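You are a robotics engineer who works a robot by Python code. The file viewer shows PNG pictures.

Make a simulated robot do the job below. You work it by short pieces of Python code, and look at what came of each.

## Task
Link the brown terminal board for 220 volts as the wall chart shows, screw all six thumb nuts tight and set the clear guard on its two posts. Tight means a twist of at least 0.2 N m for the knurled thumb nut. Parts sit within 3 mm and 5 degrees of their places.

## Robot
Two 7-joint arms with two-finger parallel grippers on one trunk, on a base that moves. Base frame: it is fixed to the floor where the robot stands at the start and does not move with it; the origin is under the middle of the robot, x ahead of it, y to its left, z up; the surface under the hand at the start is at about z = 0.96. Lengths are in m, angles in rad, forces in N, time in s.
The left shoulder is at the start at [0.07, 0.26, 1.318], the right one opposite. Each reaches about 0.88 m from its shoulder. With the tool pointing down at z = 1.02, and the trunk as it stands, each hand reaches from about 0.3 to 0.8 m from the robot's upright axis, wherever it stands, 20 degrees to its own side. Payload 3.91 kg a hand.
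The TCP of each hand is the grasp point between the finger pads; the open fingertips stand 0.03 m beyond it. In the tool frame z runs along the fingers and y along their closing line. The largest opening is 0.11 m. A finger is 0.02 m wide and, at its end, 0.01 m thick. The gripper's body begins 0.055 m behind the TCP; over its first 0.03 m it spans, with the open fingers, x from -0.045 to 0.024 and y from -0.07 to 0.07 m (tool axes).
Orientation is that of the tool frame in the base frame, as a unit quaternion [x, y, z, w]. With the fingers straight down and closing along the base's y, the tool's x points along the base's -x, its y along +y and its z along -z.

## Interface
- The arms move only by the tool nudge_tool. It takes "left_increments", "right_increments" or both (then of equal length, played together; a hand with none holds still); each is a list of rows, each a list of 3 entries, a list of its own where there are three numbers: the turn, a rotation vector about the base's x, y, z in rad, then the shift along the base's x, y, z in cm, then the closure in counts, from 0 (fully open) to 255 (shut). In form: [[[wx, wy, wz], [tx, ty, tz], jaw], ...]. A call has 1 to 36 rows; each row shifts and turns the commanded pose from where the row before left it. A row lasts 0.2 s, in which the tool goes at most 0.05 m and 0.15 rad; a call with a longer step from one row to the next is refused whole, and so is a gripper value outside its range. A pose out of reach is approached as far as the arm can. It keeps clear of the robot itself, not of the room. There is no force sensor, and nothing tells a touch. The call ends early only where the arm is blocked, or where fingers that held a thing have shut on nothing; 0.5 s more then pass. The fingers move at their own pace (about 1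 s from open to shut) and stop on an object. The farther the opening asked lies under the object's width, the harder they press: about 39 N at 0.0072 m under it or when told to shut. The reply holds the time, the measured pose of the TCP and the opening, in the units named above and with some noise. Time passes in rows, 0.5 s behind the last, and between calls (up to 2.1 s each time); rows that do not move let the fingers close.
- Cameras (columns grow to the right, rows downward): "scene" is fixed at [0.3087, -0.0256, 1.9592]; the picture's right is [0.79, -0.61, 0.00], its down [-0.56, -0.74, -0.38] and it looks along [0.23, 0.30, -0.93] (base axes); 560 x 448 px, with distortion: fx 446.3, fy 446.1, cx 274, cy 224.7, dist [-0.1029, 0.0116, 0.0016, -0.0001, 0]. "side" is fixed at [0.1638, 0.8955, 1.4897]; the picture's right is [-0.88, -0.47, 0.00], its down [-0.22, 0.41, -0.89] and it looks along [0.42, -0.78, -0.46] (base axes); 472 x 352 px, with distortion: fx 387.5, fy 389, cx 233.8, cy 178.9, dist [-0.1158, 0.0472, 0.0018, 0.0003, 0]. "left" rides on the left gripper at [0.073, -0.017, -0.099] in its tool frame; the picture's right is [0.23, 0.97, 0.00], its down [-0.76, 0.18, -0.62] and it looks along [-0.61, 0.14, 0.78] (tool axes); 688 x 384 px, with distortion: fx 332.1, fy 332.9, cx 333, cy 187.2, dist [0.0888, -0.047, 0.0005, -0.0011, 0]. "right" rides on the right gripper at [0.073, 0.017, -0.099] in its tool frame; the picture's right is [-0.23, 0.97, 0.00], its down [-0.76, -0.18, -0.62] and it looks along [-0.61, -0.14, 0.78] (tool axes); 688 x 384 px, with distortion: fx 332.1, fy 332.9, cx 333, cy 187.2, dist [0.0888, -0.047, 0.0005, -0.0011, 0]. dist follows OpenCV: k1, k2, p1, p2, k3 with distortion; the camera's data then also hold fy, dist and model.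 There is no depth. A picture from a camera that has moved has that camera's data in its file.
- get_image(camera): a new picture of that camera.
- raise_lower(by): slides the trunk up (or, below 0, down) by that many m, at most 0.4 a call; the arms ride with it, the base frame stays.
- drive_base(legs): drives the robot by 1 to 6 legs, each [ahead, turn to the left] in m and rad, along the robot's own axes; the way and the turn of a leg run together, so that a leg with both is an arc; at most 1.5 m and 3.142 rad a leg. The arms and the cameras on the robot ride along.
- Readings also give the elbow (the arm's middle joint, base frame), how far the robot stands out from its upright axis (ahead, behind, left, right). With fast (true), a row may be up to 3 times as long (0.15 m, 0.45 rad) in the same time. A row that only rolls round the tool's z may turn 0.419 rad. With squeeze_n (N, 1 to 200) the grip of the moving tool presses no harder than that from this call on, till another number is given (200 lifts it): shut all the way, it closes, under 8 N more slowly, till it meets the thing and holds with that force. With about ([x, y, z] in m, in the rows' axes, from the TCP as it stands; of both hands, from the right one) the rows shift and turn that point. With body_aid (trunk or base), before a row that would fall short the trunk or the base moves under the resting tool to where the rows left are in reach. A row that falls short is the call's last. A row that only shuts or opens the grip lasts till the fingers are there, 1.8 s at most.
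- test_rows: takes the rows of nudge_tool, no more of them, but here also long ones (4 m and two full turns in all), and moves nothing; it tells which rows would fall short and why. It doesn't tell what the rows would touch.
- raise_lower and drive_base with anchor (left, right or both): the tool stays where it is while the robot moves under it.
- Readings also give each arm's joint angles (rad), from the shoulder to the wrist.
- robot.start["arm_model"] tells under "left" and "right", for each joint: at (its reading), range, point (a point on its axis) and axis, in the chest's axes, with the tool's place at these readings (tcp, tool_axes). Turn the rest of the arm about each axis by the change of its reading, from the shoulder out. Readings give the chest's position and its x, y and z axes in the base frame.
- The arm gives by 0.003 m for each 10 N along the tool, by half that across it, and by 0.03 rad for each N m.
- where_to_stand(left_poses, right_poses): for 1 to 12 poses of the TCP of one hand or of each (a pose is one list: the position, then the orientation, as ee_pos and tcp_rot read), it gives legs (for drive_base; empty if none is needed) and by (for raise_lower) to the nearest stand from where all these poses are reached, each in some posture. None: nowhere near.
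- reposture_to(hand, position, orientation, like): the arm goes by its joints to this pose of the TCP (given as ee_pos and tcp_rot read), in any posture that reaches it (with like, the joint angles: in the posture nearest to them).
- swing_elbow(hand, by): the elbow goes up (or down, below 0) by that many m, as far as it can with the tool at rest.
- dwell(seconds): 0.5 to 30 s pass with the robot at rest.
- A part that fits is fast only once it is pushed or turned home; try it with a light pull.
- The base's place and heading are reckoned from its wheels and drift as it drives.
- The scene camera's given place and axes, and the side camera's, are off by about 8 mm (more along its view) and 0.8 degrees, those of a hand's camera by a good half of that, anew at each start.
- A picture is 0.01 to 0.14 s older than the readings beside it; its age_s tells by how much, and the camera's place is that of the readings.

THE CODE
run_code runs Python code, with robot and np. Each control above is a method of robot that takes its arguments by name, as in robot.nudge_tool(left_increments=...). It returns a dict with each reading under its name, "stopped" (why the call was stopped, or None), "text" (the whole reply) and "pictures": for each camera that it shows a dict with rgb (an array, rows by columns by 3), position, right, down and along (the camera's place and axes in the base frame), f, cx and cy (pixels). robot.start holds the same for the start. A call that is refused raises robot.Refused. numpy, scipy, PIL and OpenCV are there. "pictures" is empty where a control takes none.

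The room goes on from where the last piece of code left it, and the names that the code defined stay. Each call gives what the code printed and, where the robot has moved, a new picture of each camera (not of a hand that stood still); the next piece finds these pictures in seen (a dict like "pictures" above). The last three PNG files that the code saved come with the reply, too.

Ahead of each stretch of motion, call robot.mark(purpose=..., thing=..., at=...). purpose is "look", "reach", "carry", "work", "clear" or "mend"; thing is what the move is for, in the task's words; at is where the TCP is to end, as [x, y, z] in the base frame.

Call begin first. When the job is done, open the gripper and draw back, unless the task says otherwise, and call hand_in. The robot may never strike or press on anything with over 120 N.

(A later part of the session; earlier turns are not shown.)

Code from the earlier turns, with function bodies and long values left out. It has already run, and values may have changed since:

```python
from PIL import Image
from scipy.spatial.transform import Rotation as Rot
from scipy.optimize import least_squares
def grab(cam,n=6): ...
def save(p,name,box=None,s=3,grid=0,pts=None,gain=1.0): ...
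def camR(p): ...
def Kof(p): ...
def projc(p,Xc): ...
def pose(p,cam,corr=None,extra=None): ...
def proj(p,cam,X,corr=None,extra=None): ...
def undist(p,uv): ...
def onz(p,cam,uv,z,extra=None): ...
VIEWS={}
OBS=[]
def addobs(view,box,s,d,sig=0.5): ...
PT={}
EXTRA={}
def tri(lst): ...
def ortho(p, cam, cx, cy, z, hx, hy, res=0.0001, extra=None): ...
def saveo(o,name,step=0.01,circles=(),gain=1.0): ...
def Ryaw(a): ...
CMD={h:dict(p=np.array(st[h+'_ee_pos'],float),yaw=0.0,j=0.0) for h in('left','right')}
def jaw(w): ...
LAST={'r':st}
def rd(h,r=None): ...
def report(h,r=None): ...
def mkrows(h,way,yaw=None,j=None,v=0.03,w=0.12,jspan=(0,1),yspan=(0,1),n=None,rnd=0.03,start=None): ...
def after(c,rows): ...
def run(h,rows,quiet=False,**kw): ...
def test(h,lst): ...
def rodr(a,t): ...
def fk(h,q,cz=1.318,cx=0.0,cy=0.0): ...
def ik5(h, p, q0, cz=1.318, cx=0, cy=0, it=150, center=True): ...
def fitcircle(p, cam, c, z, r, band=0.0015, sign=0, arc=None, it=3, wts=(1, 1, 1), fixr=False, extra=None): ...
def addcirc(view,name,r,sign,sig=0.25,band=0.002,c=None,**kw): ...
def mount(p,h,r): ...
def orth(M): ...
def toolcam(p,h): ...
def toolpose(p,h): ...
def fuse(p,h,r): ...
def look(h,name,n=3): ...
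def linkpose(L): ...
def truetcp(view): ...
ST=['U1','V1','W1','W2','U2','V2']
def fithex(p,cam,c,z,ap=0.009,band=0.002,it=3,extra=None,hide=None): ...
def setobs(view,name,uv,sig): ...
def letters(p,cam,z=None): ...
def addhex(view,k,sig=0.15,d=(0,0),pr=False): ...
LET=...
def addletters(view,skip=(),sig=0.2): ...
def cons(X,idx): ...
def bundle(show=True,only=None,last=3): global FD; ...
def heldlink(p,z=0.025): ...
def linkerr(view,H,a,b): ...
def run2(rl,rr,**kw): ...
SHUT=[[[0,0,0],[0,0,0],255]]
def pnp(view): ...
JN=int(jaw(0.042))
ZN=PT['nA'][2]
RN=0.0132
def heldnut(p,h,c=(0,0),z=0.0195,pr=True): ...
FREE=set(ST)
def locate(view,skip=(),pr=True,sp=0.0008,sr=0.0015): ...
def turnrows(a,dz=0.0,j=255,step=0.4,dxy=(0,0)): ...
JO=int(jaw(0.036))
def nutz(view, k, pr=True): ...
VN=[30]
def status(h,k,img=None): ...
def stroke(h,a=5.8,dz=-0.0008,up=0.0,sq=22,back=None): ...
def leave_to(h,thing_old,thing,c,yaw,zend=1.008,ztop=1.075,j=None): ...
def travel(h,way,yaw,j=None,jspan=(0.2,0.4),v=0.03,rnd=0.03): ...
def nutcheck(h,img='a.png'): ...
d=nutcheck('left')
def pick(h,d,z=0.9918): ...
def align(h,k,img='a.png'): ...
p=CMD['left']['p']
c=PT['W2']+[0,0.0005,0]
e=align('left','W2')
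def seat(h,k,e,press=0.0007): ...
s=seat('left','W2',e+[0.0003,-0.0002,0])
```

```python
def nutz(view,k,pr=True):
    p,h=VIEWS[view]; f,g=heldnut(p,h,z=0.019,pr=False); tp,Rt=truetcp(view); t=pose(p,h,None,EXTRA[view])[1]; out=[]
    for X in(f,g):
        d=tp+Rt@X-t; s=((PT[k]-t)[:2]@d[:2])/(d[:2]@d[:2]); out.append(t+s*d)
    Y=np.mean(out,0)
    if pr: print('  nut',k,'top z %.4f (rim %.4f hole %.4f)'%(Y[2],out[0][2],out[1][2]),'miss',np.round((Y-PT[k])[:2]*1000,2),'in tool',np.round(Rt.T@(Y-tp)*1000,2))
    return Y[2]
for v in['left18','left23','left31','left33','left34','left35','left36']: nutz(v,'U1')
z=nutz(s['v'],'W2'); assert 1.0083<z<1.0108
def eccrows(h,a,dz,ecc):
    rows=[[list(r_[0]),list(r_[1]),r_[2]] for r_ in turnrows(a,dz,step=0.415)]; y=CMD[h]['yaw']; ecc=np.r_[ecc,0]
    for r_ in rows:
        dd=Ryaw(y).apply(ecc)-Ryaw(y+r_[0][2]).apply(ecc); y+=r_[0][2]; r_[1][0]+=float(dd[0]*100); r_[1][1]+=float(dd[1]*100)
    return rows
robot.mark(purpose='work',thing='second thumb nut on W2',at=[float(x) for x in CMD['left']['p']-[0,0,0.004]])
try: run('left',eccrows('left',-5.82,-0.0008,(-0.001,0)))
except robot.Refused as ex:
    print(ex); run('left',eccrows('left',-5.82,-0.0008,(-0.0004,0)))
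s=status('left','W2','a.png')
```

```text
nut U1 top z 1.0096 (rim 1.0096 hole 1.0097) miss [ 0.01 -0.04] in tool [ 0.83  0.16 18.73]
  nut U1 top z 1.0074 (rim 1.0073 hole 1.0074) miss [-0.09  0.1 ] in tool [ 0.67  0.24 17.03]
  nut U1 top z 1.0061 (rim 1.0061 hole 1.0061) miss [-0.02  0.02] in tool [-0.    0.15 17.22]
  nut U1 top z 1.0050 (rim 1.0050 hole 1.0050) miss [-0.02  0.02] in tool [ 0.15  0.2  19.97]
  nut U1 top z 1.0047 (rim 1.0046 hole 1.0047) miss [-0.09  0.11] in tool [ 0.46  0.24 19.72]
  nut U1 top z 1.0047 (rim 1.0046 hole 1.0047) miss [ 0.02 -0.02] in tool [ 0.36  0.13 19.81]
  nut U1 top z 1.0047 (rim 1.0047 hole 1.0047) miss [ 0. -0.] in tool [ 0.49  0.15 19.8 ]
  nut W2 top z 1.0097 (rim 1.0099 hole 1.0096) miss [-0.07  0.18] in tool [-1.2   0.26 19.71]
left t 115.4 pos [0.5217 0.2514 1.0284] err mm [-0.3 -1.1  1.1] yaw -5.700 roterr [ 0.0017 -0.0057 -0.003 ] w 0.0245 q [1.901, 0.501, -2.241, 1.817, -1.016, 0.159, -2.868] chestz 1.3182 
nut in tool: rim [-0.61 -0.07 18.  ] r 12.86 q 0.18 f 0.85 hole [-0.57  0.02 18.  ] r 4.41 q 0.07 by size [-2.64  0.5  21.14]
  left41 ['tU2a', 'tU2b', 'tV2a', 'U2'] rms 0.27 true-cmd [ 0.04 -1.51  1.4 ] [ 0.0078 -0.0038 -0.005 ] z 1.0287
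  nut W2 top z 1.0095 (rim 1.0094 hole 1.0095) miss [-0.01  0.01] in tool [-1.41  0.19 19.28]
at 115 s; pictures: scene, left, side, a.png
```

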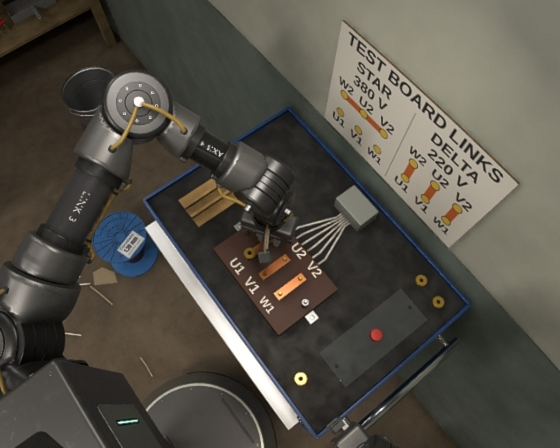

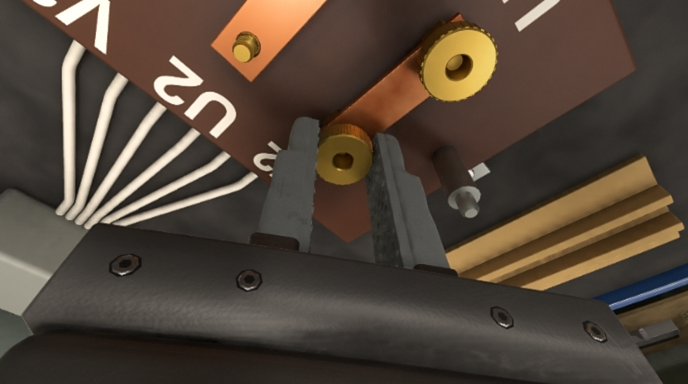

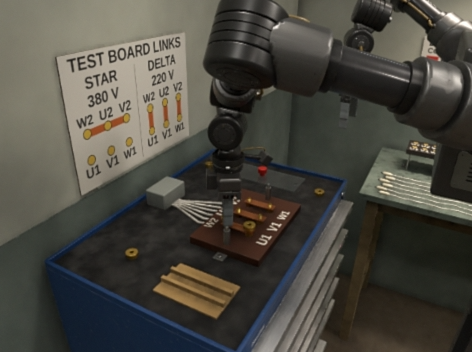

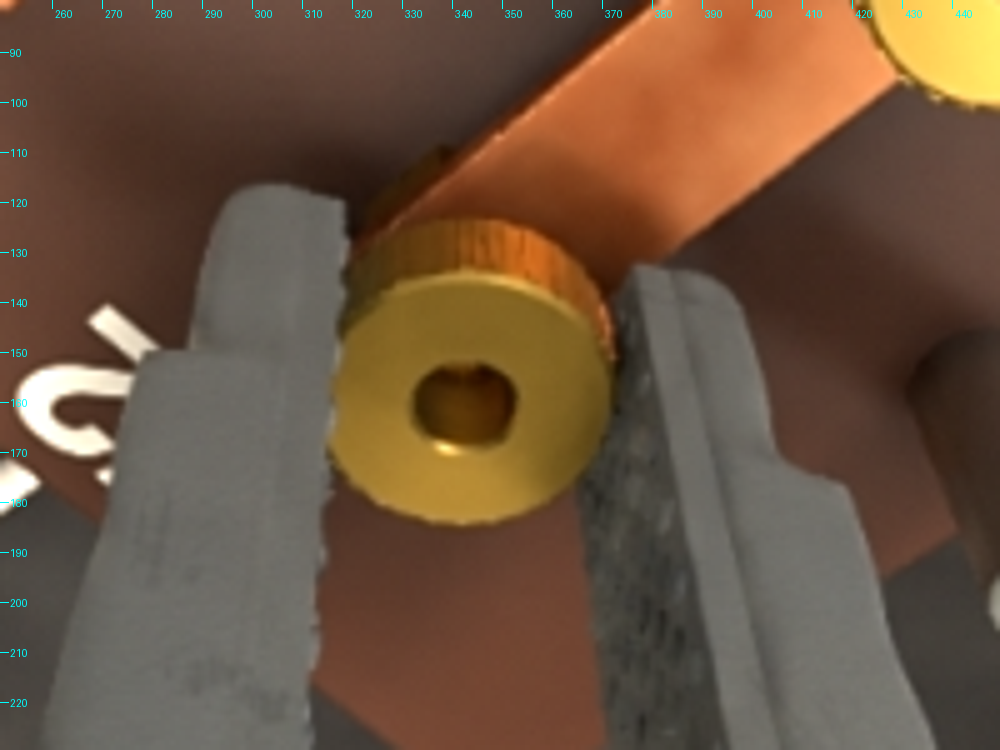

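```python
TIGHT={'U1'}; ZT=1.0047
def locate(view,skip=(),pr=True,sp=0.0008,sr=0.0015,e0=None):
    p,c=VIEWS[view]; OBS[:]=[o for o in OBS if o[0]!=view]; addletters(view)
    for k in TIGHT: PT['N'+k]=np.r_[PT[k][:2],ZT]
    S=np.array([0.0015,0.0015,sr,sp,sp,0.0008])
    def solve(e0):
        os_=[o for o in OBS if o[0]==view and o[1] in PT]
        if not os_: return np.zeros(6),[],[]
        X=np.array([PT[o[1]] for o in os_]); uv=np.array([o[2] for o in os_]); sg=np.array([o[3] for o in os_])[:,None]
        def f(e): return np.r_[((proj(p,c,X,None,conv(e))-uv)/sg).ravel(),e/S]
        s=least_squares(f,e0,loss='soft_l1',f_scale=2,x_scale=0.001); s=least_squares(f,s.x,loss='cauchy',f_scale=2.5,x_scale=0.001)
        return s.x,os_,proj(p,c,X,None,conv(s.x))-uv
    arm=p['position']-toolpose(p,c)[0]
    conv=lambda e:np.r_[e[:3],e[3:]+np.cross(e[:3],arm)]   # turn about the TCP
    e,os_,res=solve(np.zeros(6)); ex=conv(e)
    feats=[(k,0.003,0,(1,1,0),0.001) for k in FREE-set(skip)]+[(k,0.0025,0,(1,1,1),0.001) for k in('pL','pR')]+[('N'+k,RN,-1,(1,0.6,-1.6),0.002) for k in TIGHT-set(skip)]
    for k,r0,sg,w,bd in feats:
        uv=proj(p,c,PT[k],None,ex)[0]; m=45 if k[0]=='N' else 12
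        if not(m<uv[0]<688-m and m<uv[1]<290): continue
        try: X,rr,q,f=fitcircle(p,c,PT[k],PT[k][2],r0,bd,sg,wts=w,extra=ex)
        except Exception: continue
        if q<(0.17 if k[0]=='N' else 0.1) and abs(rr-r0)<0.0003 and f>0.6: setobs(view,k,proj(p,c,X,None,ex)[0],0.4 if k[0]=='N' else 0.3)
    e,os_,res=solve(e); bad=[o[1] for o,q in zip(os_,res) if np.abs(q).max()>0.9]
    OBS[:]=[o for o in OBS if not(o[0]==view and (o[1] in bad or o[1] not in PT and o[1][:3]!='tW1'))]
    e,os_,res=solve(e); EXTRA[view]=conv(e); tp,Rt=truetcp(view); er=(Rot.from_matrix(Rt)*Ryaw(CMD[c]['yaw']).inv()).as_rotvec()
    if pr: print(' ',view,[o[1] for o in os_],'rms %.2f'%np.sqrt(np.mean(np.square(res))),'true-cmd',np.round((tp-CMD[c]['p'])*1000,2),er,'z %.4f'%tp[2])
    return tp,Rt,er
locate('left41',['W2'],sr=0.006); nutz('left41','W2'); OBS[:]=[o for o in OBS if o[0]!='left41']
def holes(vs,name='a.png'):
    ims=[]
    for v in vs:
        p,h=VIEWS[v]; f,g=heldnut(p,h,z=0.019,pr=False); u=proj(toolcam(p,h),h,g)[0]; ims.append(np.array(save(p,None,(int(u[0])-15,int(u[1])-14,int(u[0])+16,int(u[1])+15),8,gain=2.2)))
    Image.fromarray(np.hstack(ims)).save(name)
holes(['left18','left20','left23','left40','left41'])
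```

```text
left41 ['tU2a', 'tU2b', 'U2', 'pL'] rms 0.11 true-cmd [ 0.14 -1.38  0.34] [ 0.0021 -0.0062  0.0008] z 1.0277
  nut W2 top z 1.0086 (rim 1.0086 hole 1.0086) miss [ 0.05 -0.05] in tool [-1.3   0.16 19.11]
at 115 s; pictures: a.png
```

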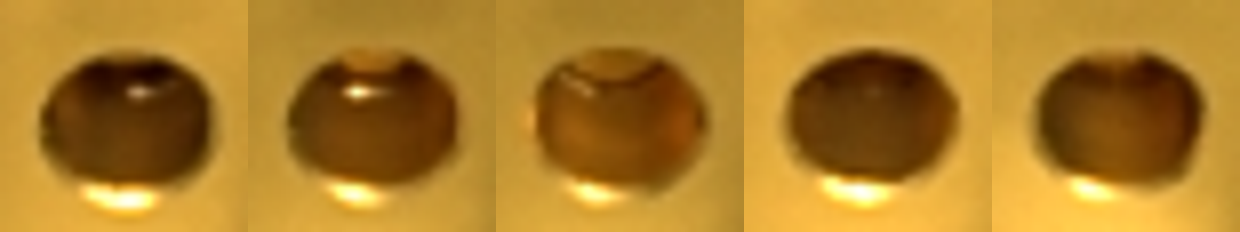

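```python
def stroke(h,a=5.82,dz=-0.0009,to=None,up=0.0,sq=24,back=None):
    d=np.array([0,0,up]) if to is None else np.array(to)-CMD[h]['p']
    run(h,[[[0,0,0],[0,0,0],JO]]+turnrows(back or a,d[2],j=JO,step=0.417,dxy=d[:2])+SHUT+turnrows(-a,dz,step=0.417),squeeze_n=sq)
c=PT['W2'][:2]+[0.0001,0.001]
for z in(1.0275,1.0266,1.0257):
    stroke('left',to=np.r_[c,z]); s=status('left','W2','a.png')
    if s['lag']>0.016: break
```

```text
left t 123.1 pos [0.5234 0.2527 1.0256] err mm [ 0.1 -0.4 -1. ] yaw -5.700 roterr [ 0.0019  0.0006 -0.003 ] w 0.0245 q [1.909, 0.485, -2.278, 1.805, -0.981, 0.171, -2.868] chestz 1.3194 
nut in tool: rim [ 0.29  0.39 18.  ] r 13.16 q 0.14 f 0.90 hole [ 0.26  0.47 18.  ] r 4.47 q 0.07 by size [ 0.06  0.45 18.36]
  left42 ['tU2a', 'tU2b', 'U2', 'pL'] rms 0.17 true-cmd [ 0.87 -0.71 -2.15] [0.0013 0.0002 0.0096] z 1.0244
  nut W2 top z 1.0075 (rim 1.0075 hole 1.0076) miss [ 0.05 -0.04] in tool [ 0.96  0.22 16.92]
left t 131.0 pos [0.5226 0.2518 1.0234] err mm [-0.7 -1.3 -2.3] yaw -5.700 roterr [ 0.0057  0.0017 -0.0049] w 0.0245 q [1.901, 0.487, -2.262, 1.801, -0.998, 0.168, -2.873] chestz 1.3167 
nut in tool: rim [-0.51  0.54 18.  ] r 13.19 q 0.14 f 0.86 hole [-0.5   0.45 18.  ] r 4.50 q 0.07 by size [-0.54  0.55 18.06]
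  left43 ['tU2a', 'tU2b', 'U2', 'pL'] rms 0.11 true-cmd [ 0.35 -1.2  -2.54] [0.0051 0.0005 0.0005] z 1.0232
  nut W2 top z 1.0064 (rim 1.0064 hole 1.0064) miss [ 0.05 -0.04] in tool [ 0.29  0.27 16.78]
left t 138.7 pos [0.5234 0.2527 1.0239] err mm [ 0.1 -0.4 -0.9] yaw -5.700 roterr [ 0.0044 -0.0008 -0.0049] w 0.0245 q [1.894, 0.496, -2.246, 1.805, -1.011, 0.159, -2.876] chestz 1.3163 
nut in tool: rim [-0.8   0.42 18.  ] r 13.08 q 0.14 f 0.86 hole [-0.76  0.31 18.  ] r 4.50 q 0.07 by size [-1.48  0.61 19.05]
  left44 ['tU2a', 'tV2a'] rms 0.05 true-cmd [-0.14 -1.05 -1.48] [ 0.0032 -0.0006 -0.0071] z 1.0233
  nut W2 top z 1.0066 (rim 1.0066 hole 1.0065) miss [-0.12  0.11] in tool [ 0.02  0.14 16.77]
at 139 s; pictures: scene, left, side, a.png
```

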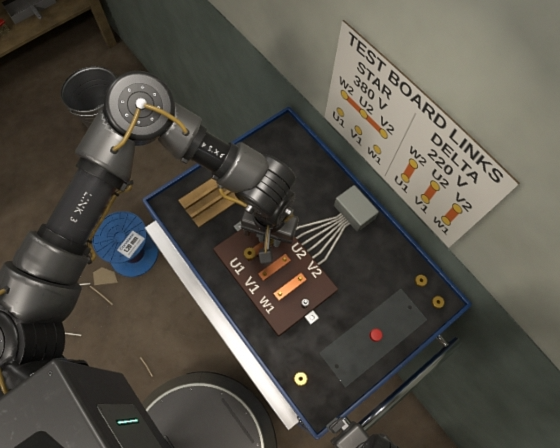

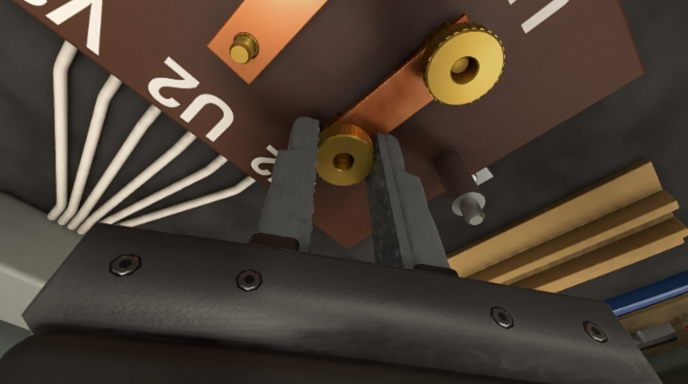

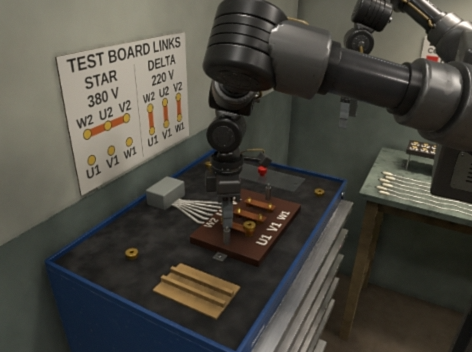

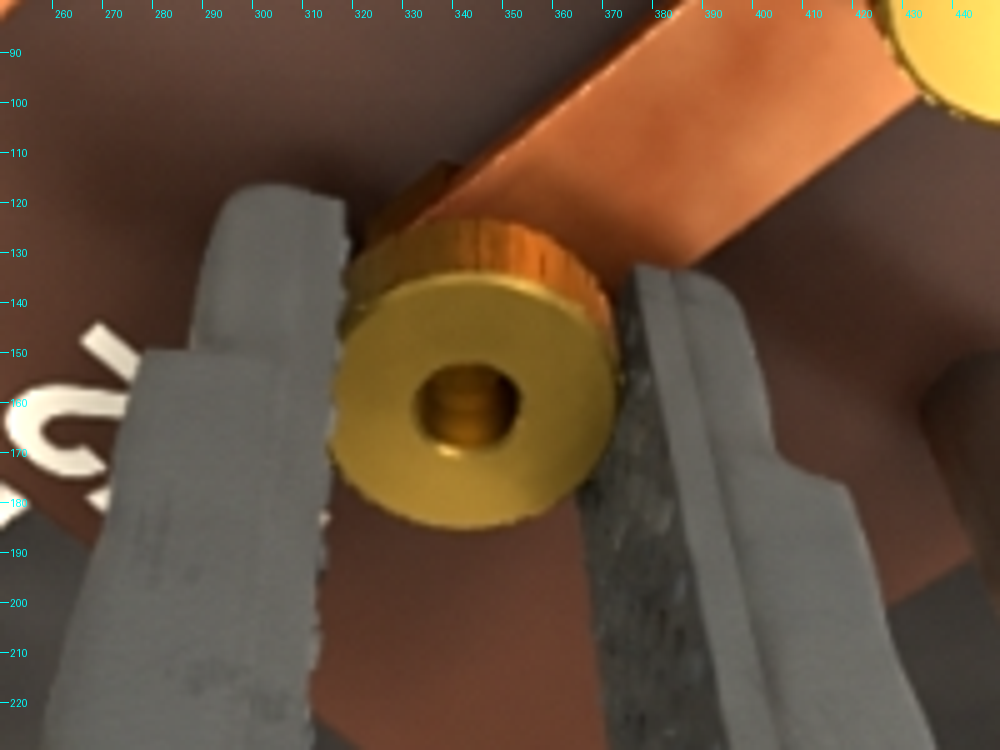

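```python
def addletters(view,skip=(),sig=0.2):
    p,cam=VIEWS[view]; z=PT['tU1a'][2]; got=[]
    for x,y,ar,a,b in letters(p,cam,z):
        for k,(x0,y0,a0,b0) in LET.items():
            if k not in skip and np.hypot(x-x0,y-y0)<0.006 and abs(a-a0)<0.7 and abs(b-b0)<0.7:
                uv=proj(p,cam,[[x+i*a*0.0005,y+j*b*0.0005,z] for i in(-1,1) for j in(-1,1)])
                if uv.min()<0 or uv[:,0].max()>687: continue
                setobs(view,k,proj(p,cam,[x,y,z])[0],sig); got.append(k)
    return got
locate('left44',['W2'],sr=0.006); z=nutz('left44','W2'); OBS[:]=[o for o in OBS if o[0]!='left44']
def final(h,k,c,z,zc=1.027):
    a=float(np.clip((z-ZT)/0.00125*2*np.pi+1.2,1.5,5.8)); print('last bite',a)
    stroke(h,a=a,dz=-0.0004,to=np.r_[c,zc],sq=39); return status(h,k,'a.png')
s=final('left','W2',c,z)
```

```text
left44 ['tU2a', 'tU2b', 'U2', 'pL'] rms 0.08 true-cmd [-0.17 -1.46 -2.31] [ 0.0026 -0.0012  0.0061] z 1.0225
  nut W2 top z 1.0052 (rim 1.0053 hole 1.0052) miss [ 0.07 -0.06] in tool [-0.29  0.23 17.26]
last bite 3.8818722922647284
left t 144.6 pos [0.522  0.251  1.0233] err mm [-1.3 -2.1 -3.3] yaw -5.700 roterr [ 0.0044 -0.0008  0.0116] w 0.0247 q [1.894, 0.492, -2.25, 1.806, -1.007, 0.161, -2.857] chestz 1.3191 
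nut in tool: rim [-0.93  0.25 18.  ] r 12.98 q 0.15 f 0.89 hole [-0.96  0.18 18.  ] r 4.42 q 0.05 by size [-2.22  0.61 19.98]
  left45 ['tU2a', 'tU2b', 'U2', 'pL'] rms 0.11 true-cmd [-0.8  -1.98 -3.59] [0.0041 0.0007 0.0211] z 1.0230
  nut W2 top z 1.0048 (rim 1.0048 hole 1.0048) miss [ 0.06 -0.05] in tool [-1.12  0.26 18.26]
at 145 s; pictures: scene, side, a.png
```

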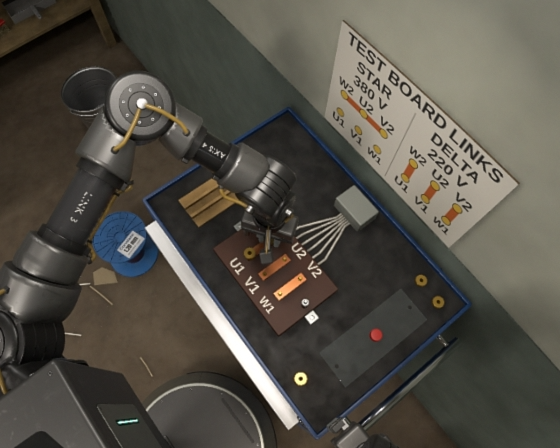

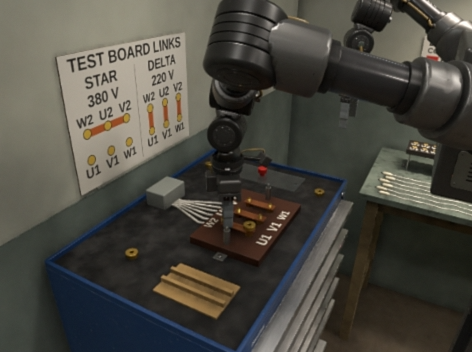

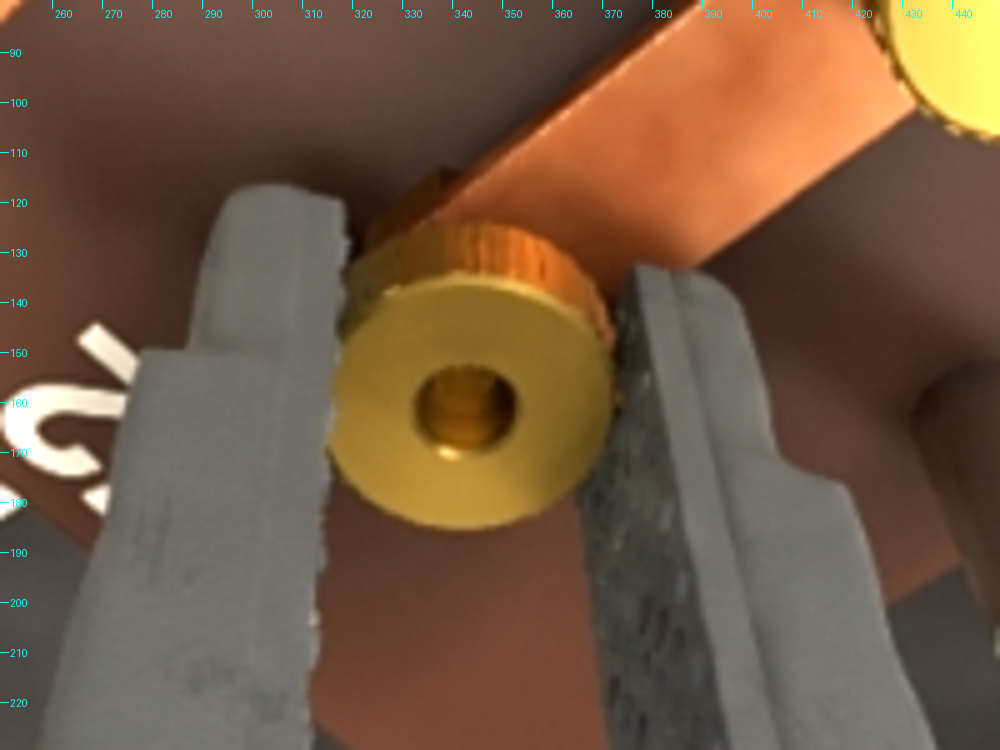

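```python
def leave_to(h,k,thing_old,thing,c,yaw,zend=1.009,ztop=1.075):
    p=CMD[h]['p']
    if k: FREE.discard(k); TIGHT.add(k)
    robot.mark(purpose='clear',thing=thing_old,at=[float(p[0]),float(p[1]),1.06])
    run(h,[[[0,0,0],[0,0,0],JO]],quiet=True)
    if k: status(h,k)
    rows=travel(h,[(p[0],p[1],ztop),(c[0],c[1],ztop-0.015),(c[0],c[1],zend)],yaw,JN)
    t=robot.test_rows(**{h+'_increments':rows})['text']; assert 'fall short' not in t,t
    robot.mark(purpose='reach',thing=thing,at=[float(c[0]),float(c[1]),0.992])
    run(h,rows)
def scenenut(k):
    S=grab('scene',3); f=fitcircle(S,'scene',PT[k],ZN,RN,0.004,-1,wts=(1,0.6,-1.6)); print(k,'by scene',np.round((f[0]-PT[k])*1000,1),'r %.1f q %.2f'%(f[1]*1000,f[2])); return f
f=scenenut('nC'); assert f[2]<0.3
leave_to('left','W2','second thumb nut','third thumb nut',PT['nC']+[-0.0015,0,0],-2.8,zend=1.011)
d=nutcheck('left')
```

```text
nC by scene [-3.  -0.2  0. ] r 15.8 q 0.79
Traceback (most recent call last):
  File "code53", line 14, in <module>
    f=scenenut('nC'); assert f[2]<0.3
                             ^^^^^^^^
AssertionError
at 145 s; pictures: none, as the robot has not moved
```

```python
leave_to('left','W2','second thumb nut','third thumb nut',PT['nC']+[-0.0015,0,0],-2.8,zend=1.012)
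d=nutcheck('left')
```

```text
nut in tool: rim [ 0.42  2.07 18.  ] r 12.89 q 0.11 f 0.89 hole [ 0.41  1.98 18.  ] r 4.39 q 0.07 by size [-1.39  2.63 20.83]
  left46 ['tU2a', 'tU2b', 'U2', 'pL'] rms 0.07 true-cmd [ 0.85 -3.16 -2.69] [ 0.0031 -0.0006  0.0012] z 1.0239
  nut W2 top z 1.0047 (rim 1.0047 hole 1.0047) miss [ 0.01 -0.01] in tool [-0.36  2.27 19.21]
left t 150.4 pos [0.6596 0.4209 1.0104] err mm [ 1.  -0.9 -1.6] yaw -2.800 roterr [-0.0007  0.0039  0.0002] w 0.0404 q [1.613, 0.45, -2.047, 0.665, -1.309, 0.38, -0.972] chestz 1.3166 
left47 cam tcp err [ 0.5 -0.3 -2.1] [0.0009 0.0035 0.0024]
nut in tool: rim [-1.79 -0.31 38.98] r 12.98 q 0.07 f 1.00 hole [-1.95 -0.31 38.98] r 4.77 q 0.03 by size [-3.11  0.04 41.33]
shift needed mm [-2.    0.04  0.01]
at 150 s; pictures: scene, left, side, a.png
```

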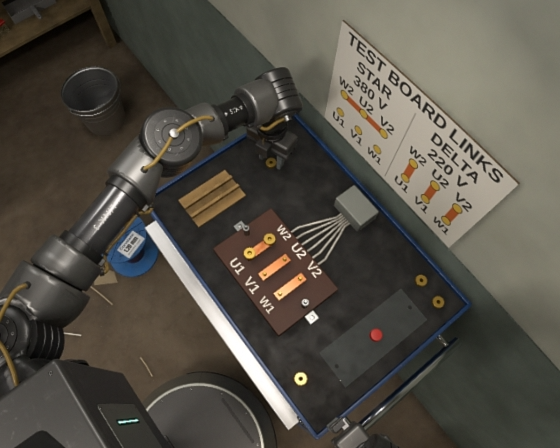

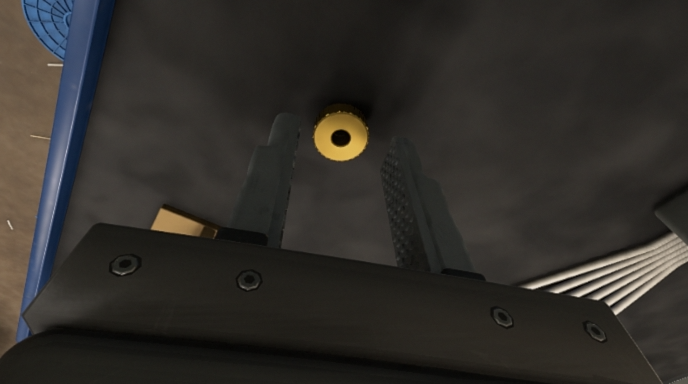

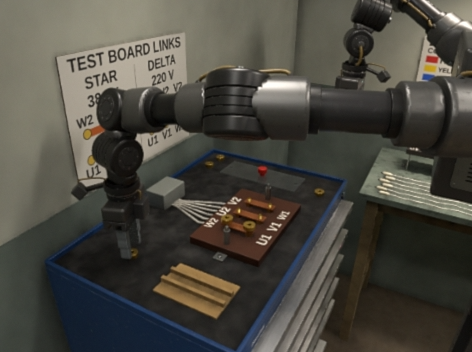

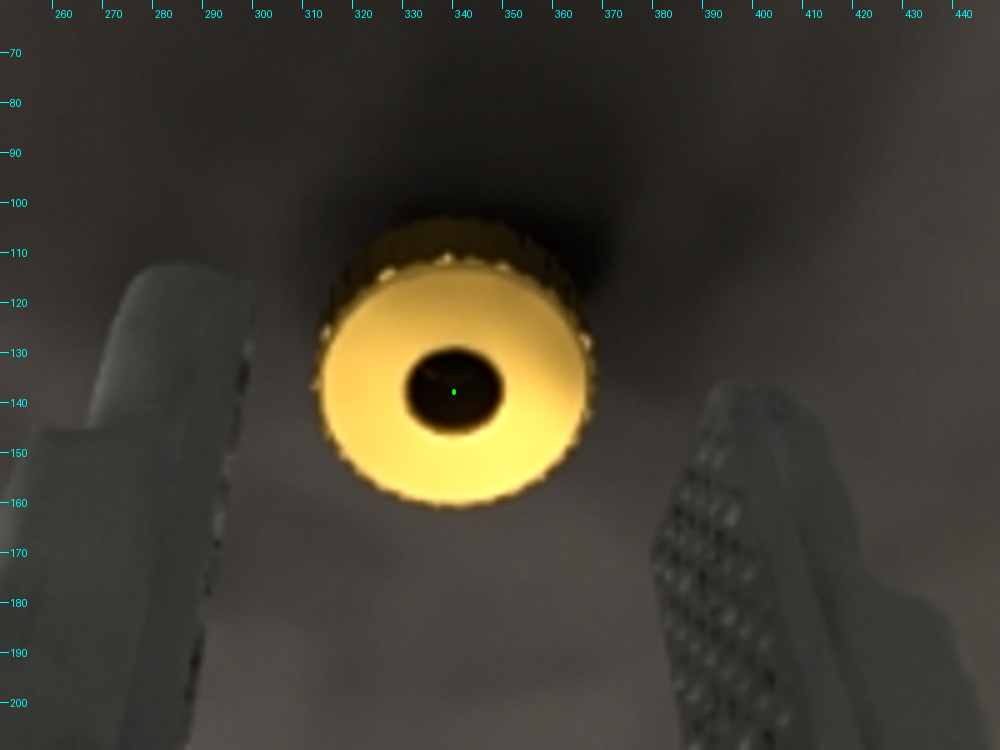

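```python
pick('left',d,z=0.9934)
p=CMD['left']['p']; c=PT['U2']+[0,0.001,0]
robot.mark(purpose='carry',thing='third thumb nut onto stud U2',at=[float(c[0]),float(c[1]),1.028])
run('left',travel('left',[(p[0]-0.005,p[1],1.072),(c[0],c[1],1.072),(c[0],c[1],1.0375)],-0.02))
e=align('left','U2')
```

```text
left t 152.7 pos [0.6567 0.4199 0.992 ] err mm [ 0.1 -1.9 -1.4] yaw -2.800 roterr [-0.0007  0.0039 -0.0001] w 0.0249 q [1.58, 0.452, -2.037, 0.668, -1.281, 0.365, -0.963] chestz 1.3166 
left t 157.4 pos [0.525  0.1959 1.0356] err mm [ 2.5 -1.1 -1.9] yaw -0.020 roterr [-0.004  0.002 -0.002] w 0.0249 q [1.758, 0.442, -1.948, 1.759, -1.246, 0.115, 2.852] chestz 1.3178 
left48 cam tcp err [ 1.2 -0.9 -1.6] [-0.0021  0.0033 -0.0003]
nut in tool: rim [ 1.63  0.32 19.5 ] r 13.03 q 0.13 f 0.89 hole [ 1.05  0.46 19.5 ] r 4.85 q 0.08 by size [ 0.67  0.6  21.05]
  left48 ['tV2a', 'tV2b', 'V2', 'pL', 'pR', 'NW2'] rms 0.21 true-cmd [ 1.54 -2.44 -2.79] [-0.0039  0.0013 -0.0026] z 1.0347
  nut bottom - stud top [ 0.16 -1.15  2.94]
at 157 s; pictures: scene, left, side, a.png
```

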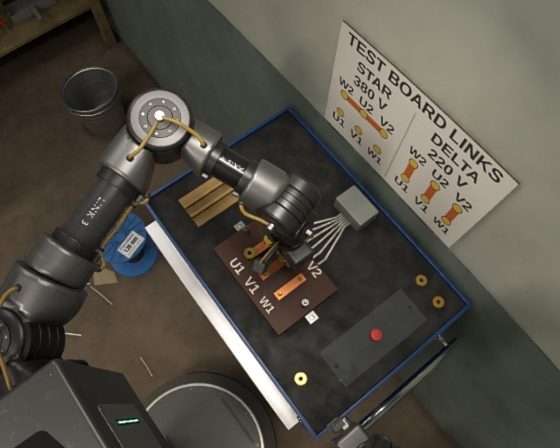

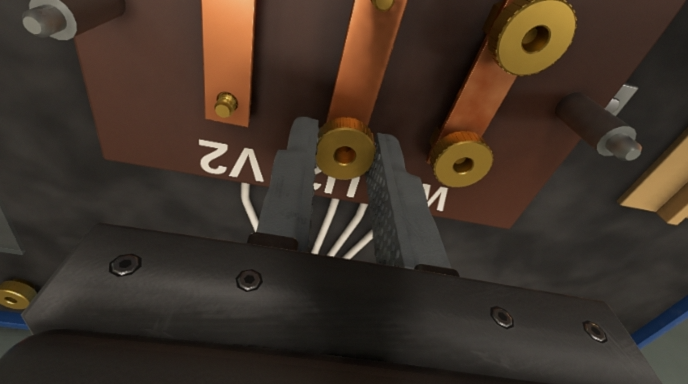

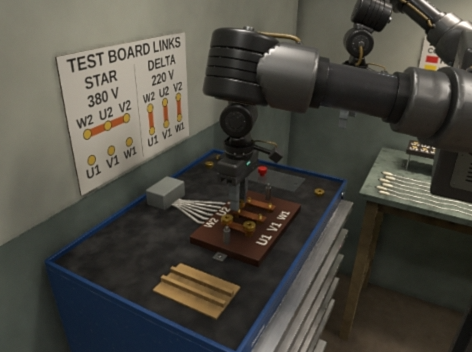

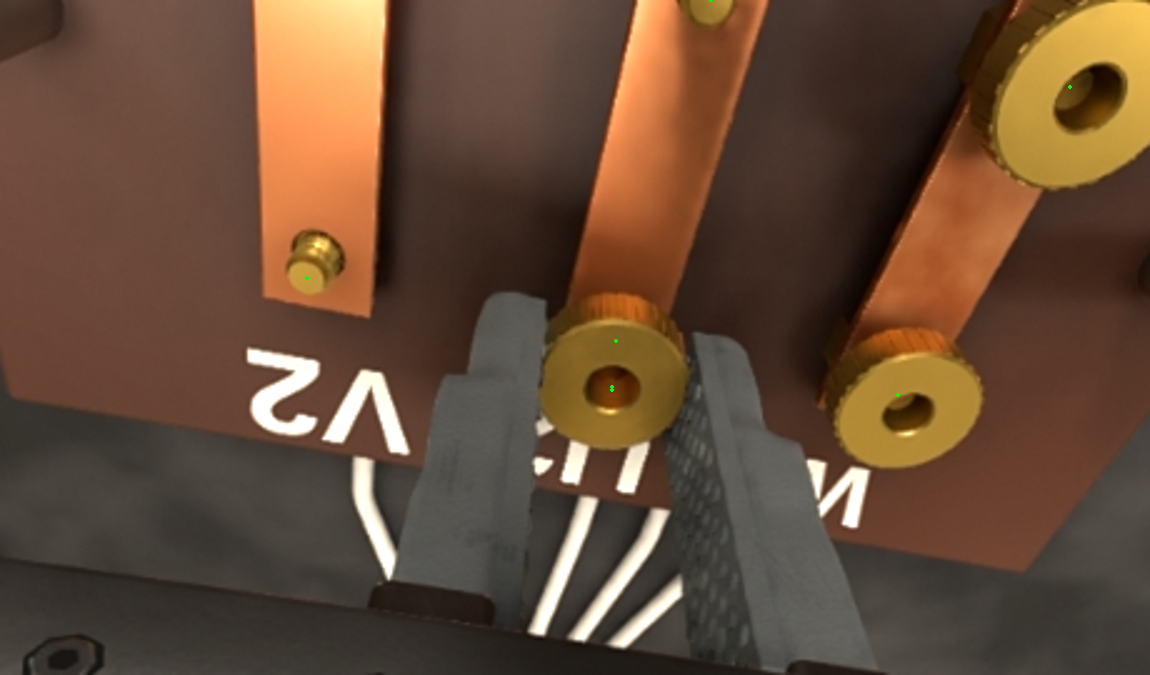

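```python
CMD['left']['p']=CMD['left']['p']+[0.0012,-0.0022,-0.0025]
s=seat('left','U2',e); assert 1.0088<s['z']<1.0105
robot.mark(purpose='work',thing='third thumb nut on U2',at=[float(x) for x in CMD['left']['p']-[0,0,0.004]])
run('left',eccrows('left',-5.74,-0.0008,(0.001,0)))
s=status('left','U2','a.png')
```

```text
left t 158.4 pos [0.5239 0.1967 1.0309] err mm [0.4 0.7 2.3] yaw -0.020 roterr [-0.002  0.    -0.002] w 0.025 q [1.759, 0.438, -1.974, 1.763, -1.22, 0.108, 2.855] chestz 1.3171 
nut in tool: rim [ 2.5   0.03 18.  ] r 12.82 q 0.16 f 0.86 hole [ 2.45 -0.04 18.  ] r 4.44 q 0.12 by size [ 0.32  0.67 21.51]
  left49 ['tV2a', 'tV2b', 'V2', 'pL', 'pR', 'NW2'] rms 0.23 true-cmd [ 0.51 -0.08  0.56] [-0.0044 -0.0009 -0.0038] z 1.0291
  nut U2 top z 1.0100 (rim 1.0097 hole 1.0104) miss [-0.02  0.06] in tool [ 1.58  0.24 19.11]
left t 161.7 pos [0.5238 0.1977 1.0292] err mm [0.4 1.2 1.4] yaw -5.760 roterr [ 0.003  -0.0033 -0.0056] w 0.0249 q [1.911, 0.356, -2.26, 1.792, -0.958, 0.192, -2.812] chestz 1.3182 
nut in tool: rim [ 2.25 -0.03 18.  ] r 12.89 q 0.07 f 0.89 hole [ 2.28  0.03 18.  ] r 4.41 q 0.10 by size [ 0.49  0.48 20.81]
  left50 ['tU1a', 'tU1b', 'tW2b', 'tV2a', 'tV2b', 'V1', 'V2', 'pL'] rms 0.15 true-cmd [0.53 0.04 0.14] [ 0.0023 -0.0017 -0.0019] z 1.0279
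  nut U2 top z 1.0087 (rim 1.0087 hole 1.0087) miss [ 0.03 -0.03] in tool [ 1.53  0.22 19.17]
at 162 s; pictures: scene, left, side, a.png
```

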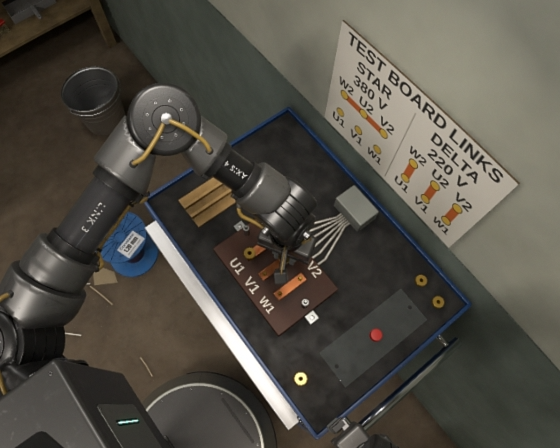

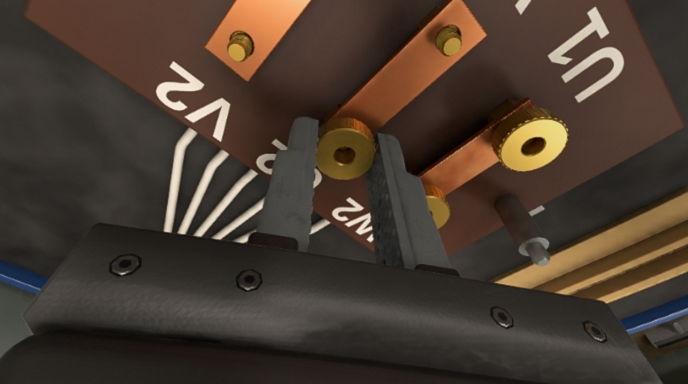

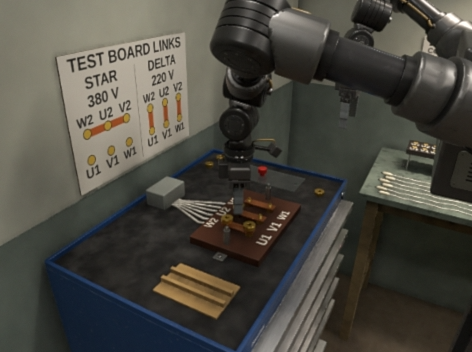

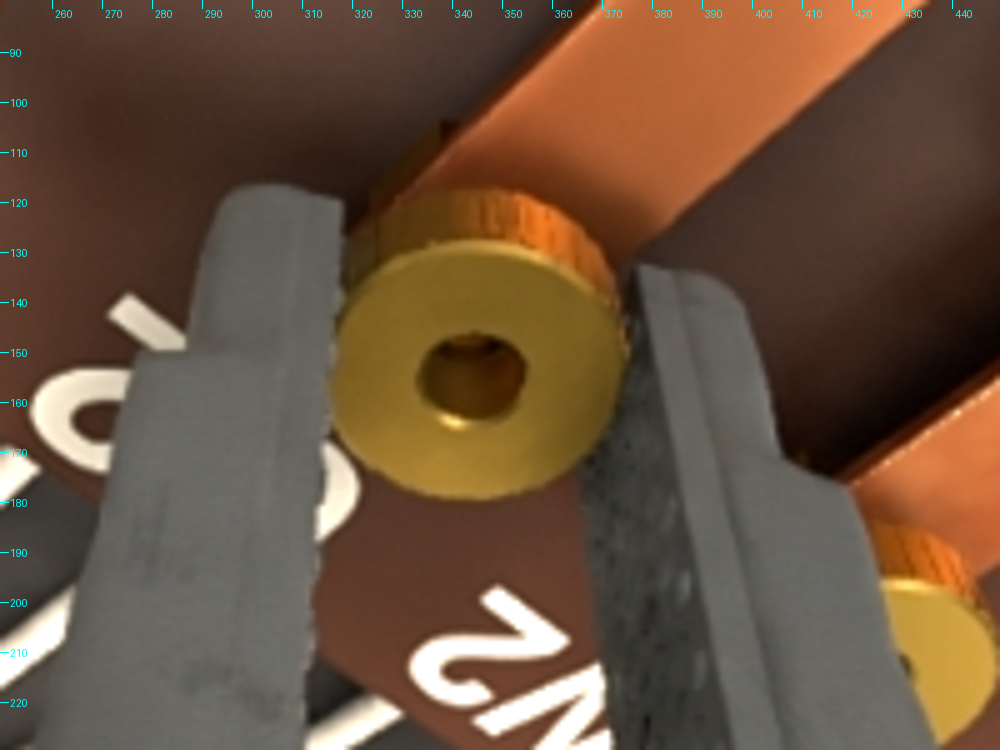

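```python
c=PT['U2'][:2]+[-0.0004,0.0]
for i,z in enumerate((1.0278,1.0268,1.0259)):
    stroke('left',a=5.83,back=5.76 if i==0 else 5.83,to=np.r_[c,z]); s=status('left','U2','a.png')
    if s['lag']>0.016: break
```

```text
left t 169.6 pos [0.5223 0.1962 1.027 ] err mm [0.2 0.2 0.1] yaw -5.830 roterr [-0.0004  0.0019 -0.0035] w 0.0247 q [1.904, 0.36, -2.257, 1.798, -0.956, 0.187, -2.875] chestz 1.3165 
nut in tool: rim [-1.37  0.23 18.  ] r 12.66 q 0.13 f 0.85 hole [-0.98  0.05 18.  ] r 4.42 q 0.06 by size [-4.7   1.16 23.08]
  left51 ['tU1a', 'tV2a', 'tV2b', 'tW2b', 'V1', 'V2'] rms 0.12 true-cmd [-0.61 -0.7  -0.92] [-0.0011 -0.0001 -0.001 ] z 1.0260
  nut U2 top z 1.0079 (rim 1.0082 hole 1.0076) miss [ 0.03 -0.04] in tool [-1.23  0.16 18.1 ]
left t 177.3 pos [0.5225 0.1967 1.0251] err mm [ 0.4  0.7 -0.8] yaw -5.830 roterr [ 0.0019  0.0004 -0.0035] w 0.0248 q [1.902, 0.361, -2.251, 1.799, -0.963, 0.18, -2.875] chestz 1.317 
nut in tool: rim [-0.9   0.29 18.  ] r 12.74 q 0.10 f 0.86 hole [-0.56  0.26 18.  ] r 4.51 q 0.10 by size [-3.66  1.07 22.23]
  left52 ['tU1a', 'tW2b', 'tV2a', 'tV2b', 'V1', 'V2', 'pL'] rms 0.19 true-cmd [ 0.12 -0.44 -1.61] [ 0.0011 -0.001   0.008 ] z 1.0243
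  nut U2 top z 1.0067 (rim 1.0070 hole 1.0065) miss [ 0.05 -0.05] in tool [-0.44  0.2  17.57]
left t 185.0 pos [0.5231 0.1954 1.0227] err mm [ 1.  -0.6 -2.3] yaw -5.830 roterr [-0.0004  0.0019 -0.0035] w 0.0246 q [1.927, 0.339, -2.313, 1.803, -0.901, 0.194, -2.857] chestz 1.3181 
nut in tool: rim [-0.83  0.18 18.  ] r 12.98 q 0.13 f 0.83 hole [-0.69  0.19 18.  ] r 4.50 q 0.10 by size [-2.13  0.54 19.99]
  left53 ['tU1a', 'tW2b', 'tV2a', 'tV2b', 'V1', 'V2'] rms 0.11 true-cmd [ 0.08 -0.38 -2.11] [-0.0005 -0.0002  0.0028] z 1.0229
  nut U2 top z 1.0053 (rim 1.0054 hole 1.0052) miss [ 0.07 -0.08] in tool [-0.49  0.1  17.57]
at 185 s; pictures: scene, left, side, a.png
```

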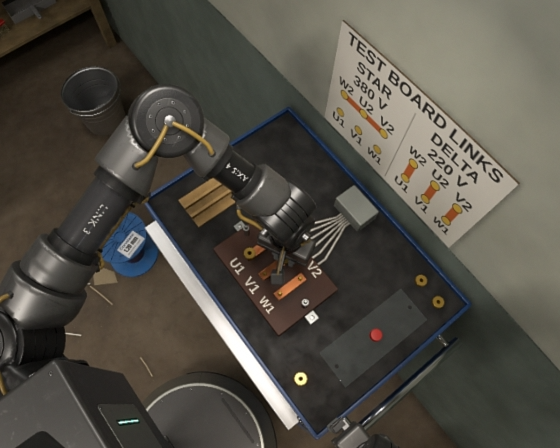

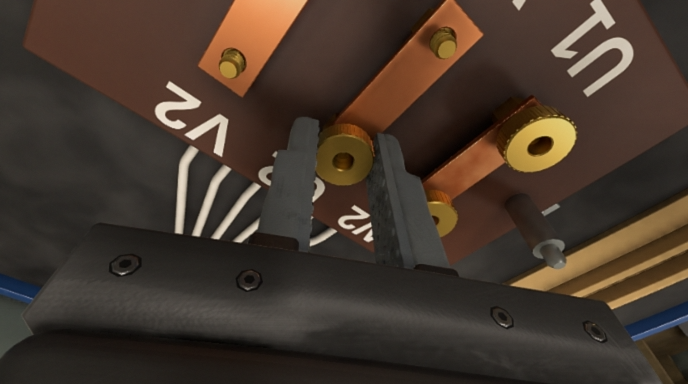

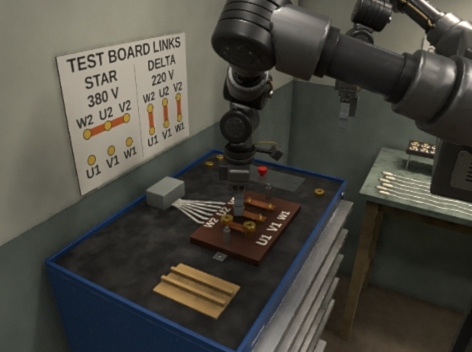

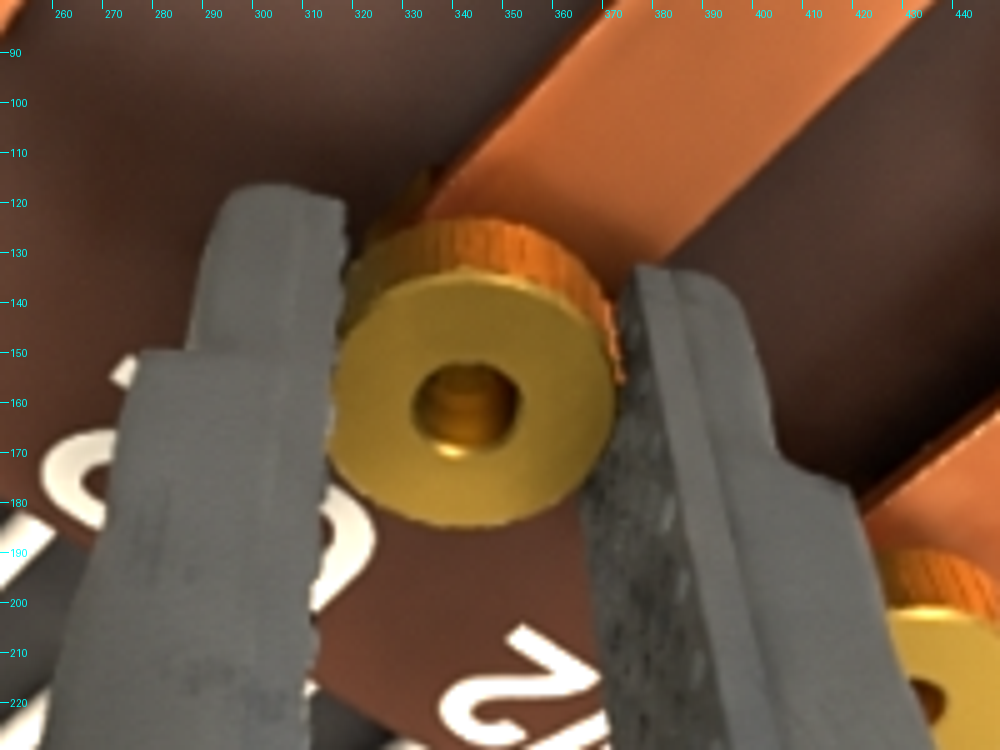

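```python
s=final('left','U2',c,1.0052,zc=1.0268)
```

```text
last bite 3.713274122872674
left t 190.6 pos [0.5212 0.1967 1.0243] err mm [-0.9  0.7 -2.1] yaw -5.830 roterr [ 0.0004 -0.0019  0.0009] w 0.0245 q [1.906, 0.36, -2.262, 1.801, -0.951, 0.182, -2.868] chestz 1.3179 
nut in tool: rim [ 0.22 -0.05 18.  ] r 12.81 q 0.20 f 0.86 hole [ 0.28 -0.14 18.  ] r 4.42 q 0.09 by size [-2.11  0.61 21.64]
  left54 ['tU1a', 'tV2a', 'tV2b', 'tW2b', 'V1', 'V2', 'pL'] rms 0.20 true-cmd [-0.16 -0.48 -2.07] [-0.0016 -0.0018  0.002 ] z 1.0243
  nut U2 top z 1.0048 (rim 1.0049 hole 1.0048) miss [ 0.04 -0.04] in tool [-0.71  0.18 19.49]
at 191 s; pictures: scene, side, a.png
```

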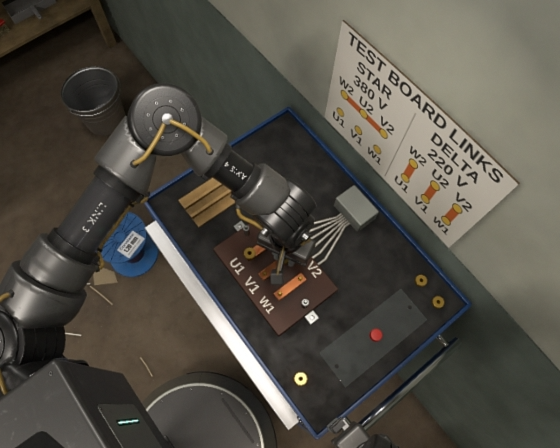

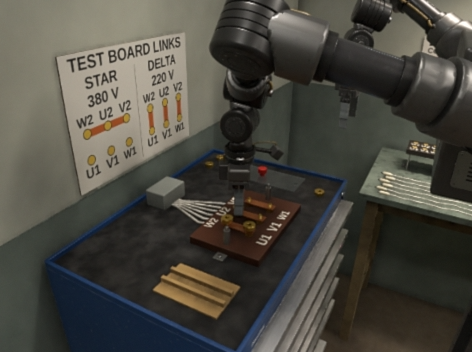

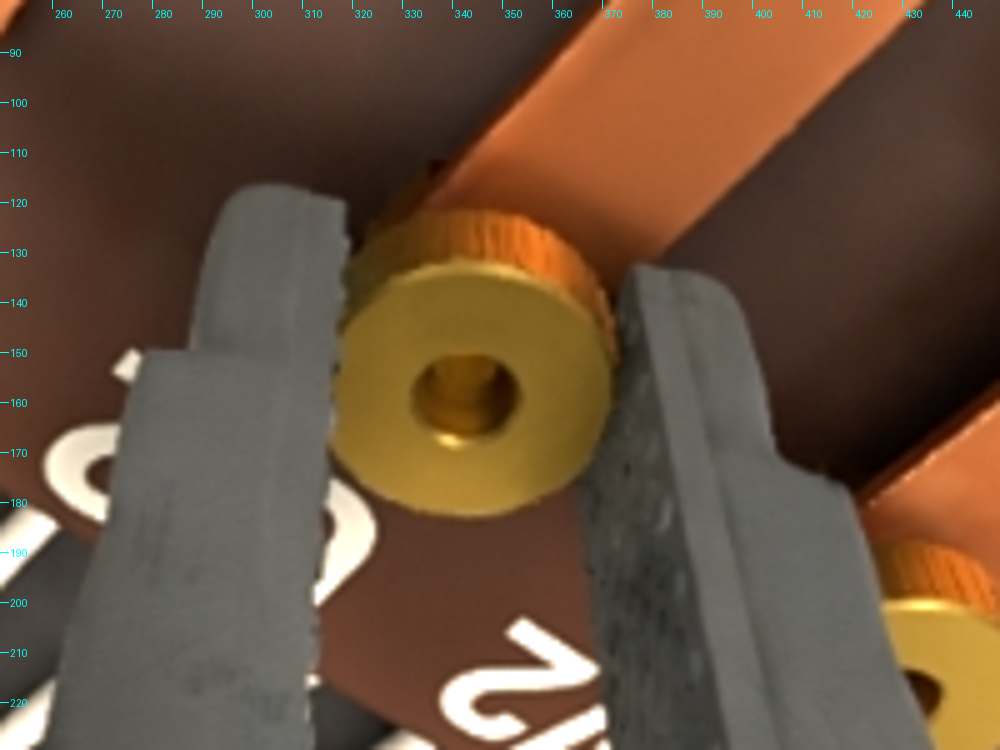

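```python
run('left',turnrows(-0.1,step=0.05),squeeze_n=39); s=status('left','U2')
```

```text
left t 191.9 pos [0.5219 0.1958 1.0244] err mm [-0.2 -0.2 -2. ] yaw -5.930 roterr [ 0.     -0.      0.0067] w 0.0243 q [1.909, 0.354, -2.272, 1.798, -0.942, 0.188, -2.962] chestz 1.3179 
nut in tool: rim [ 1.13 -0.13 18.  ] r 12.82 q 0.16 f 0.82 hole [ 1.24 -0.12 18.  ] r 4.44 q 0.07 by size [-1.13  0.5  21.56]
  left55 ['tV2a', 'tV2b', 'V1', 'V2', 'pL'] rms 0.12 true-cmd [ 0.66 -0.07 -2.11] [-0.0021 -0.0007  0.0067] z 1.0243
  nut U2 top z 1.0047 (rim 1.0048 hole 1.0047) miss [ 0.03 -0.04] in tool [ 0.21  0.15 19.54]
at 192 s; pictures: scene, left, side
```

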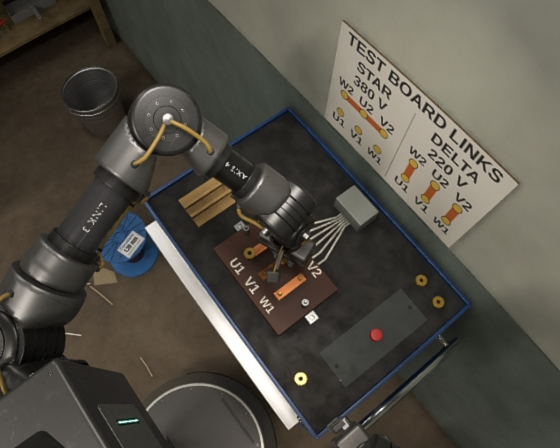

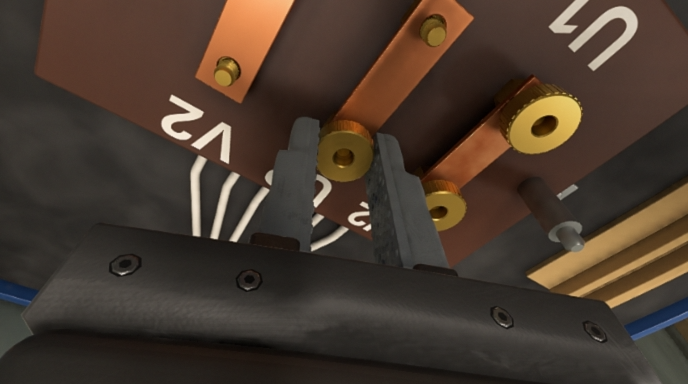

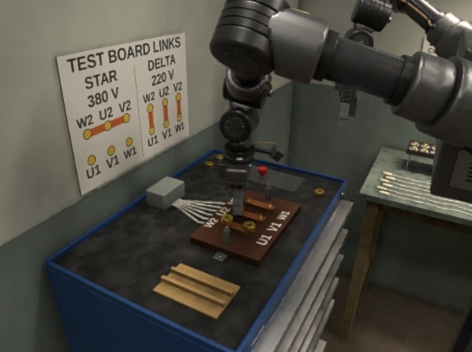

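```python
def snug(h,a=0.9,d=(0,0,0)):
    run(h,[[[0,0,0],[0,0,0],JO]]+turnrows(a+0.1,d[2],j=JO,step=0.417,dxy=d[:2])+SHUT+turnrows(-(a-0.3),step=0.3)+[[[0,0,-x],[0,0,0],255] for x in(0.15,0.1,0.05)],squeeze_n=39)
snug('left'); s=status('left','U2','a.png')
```

```text
left t 196.3 pos [0.5214 0.1956 1.0248] err mm [-0.7 -0.4 -1.6] yaw -5.830 roterr [ 0.0011  0.0043 -0.0035] w 0.0245 q [1.895, 0.361, -2.248, 1.791, -0.969, 0.185, -2.882] chestz 1.3185 
nut in tool: rim [ 0.59 -0.17 18.  ] r 12.62 q 0.13 f 0.82 hole [ 0.9  -0.24 18.  ] r 4.38 q 0.07 by size [-2.91  0.81 23.47]
  left56 ['tU1a', 'tV2a', 'tV2b', 'tW2b', 'V1', 'V2', 'pL'] rms 0.18 true-cmd [ 0.23 -0.35 -1.64] [-0.0002  0.0031 -0.0022] z 1.0248
  nut U2 top z 1.0050 (rim 1.0052 hole 1.0047) miss [ 0.07 -0.08] in tool [-0.39  0.11 19.79]
at 196 s; pictures: scene, left, side, a.png
```

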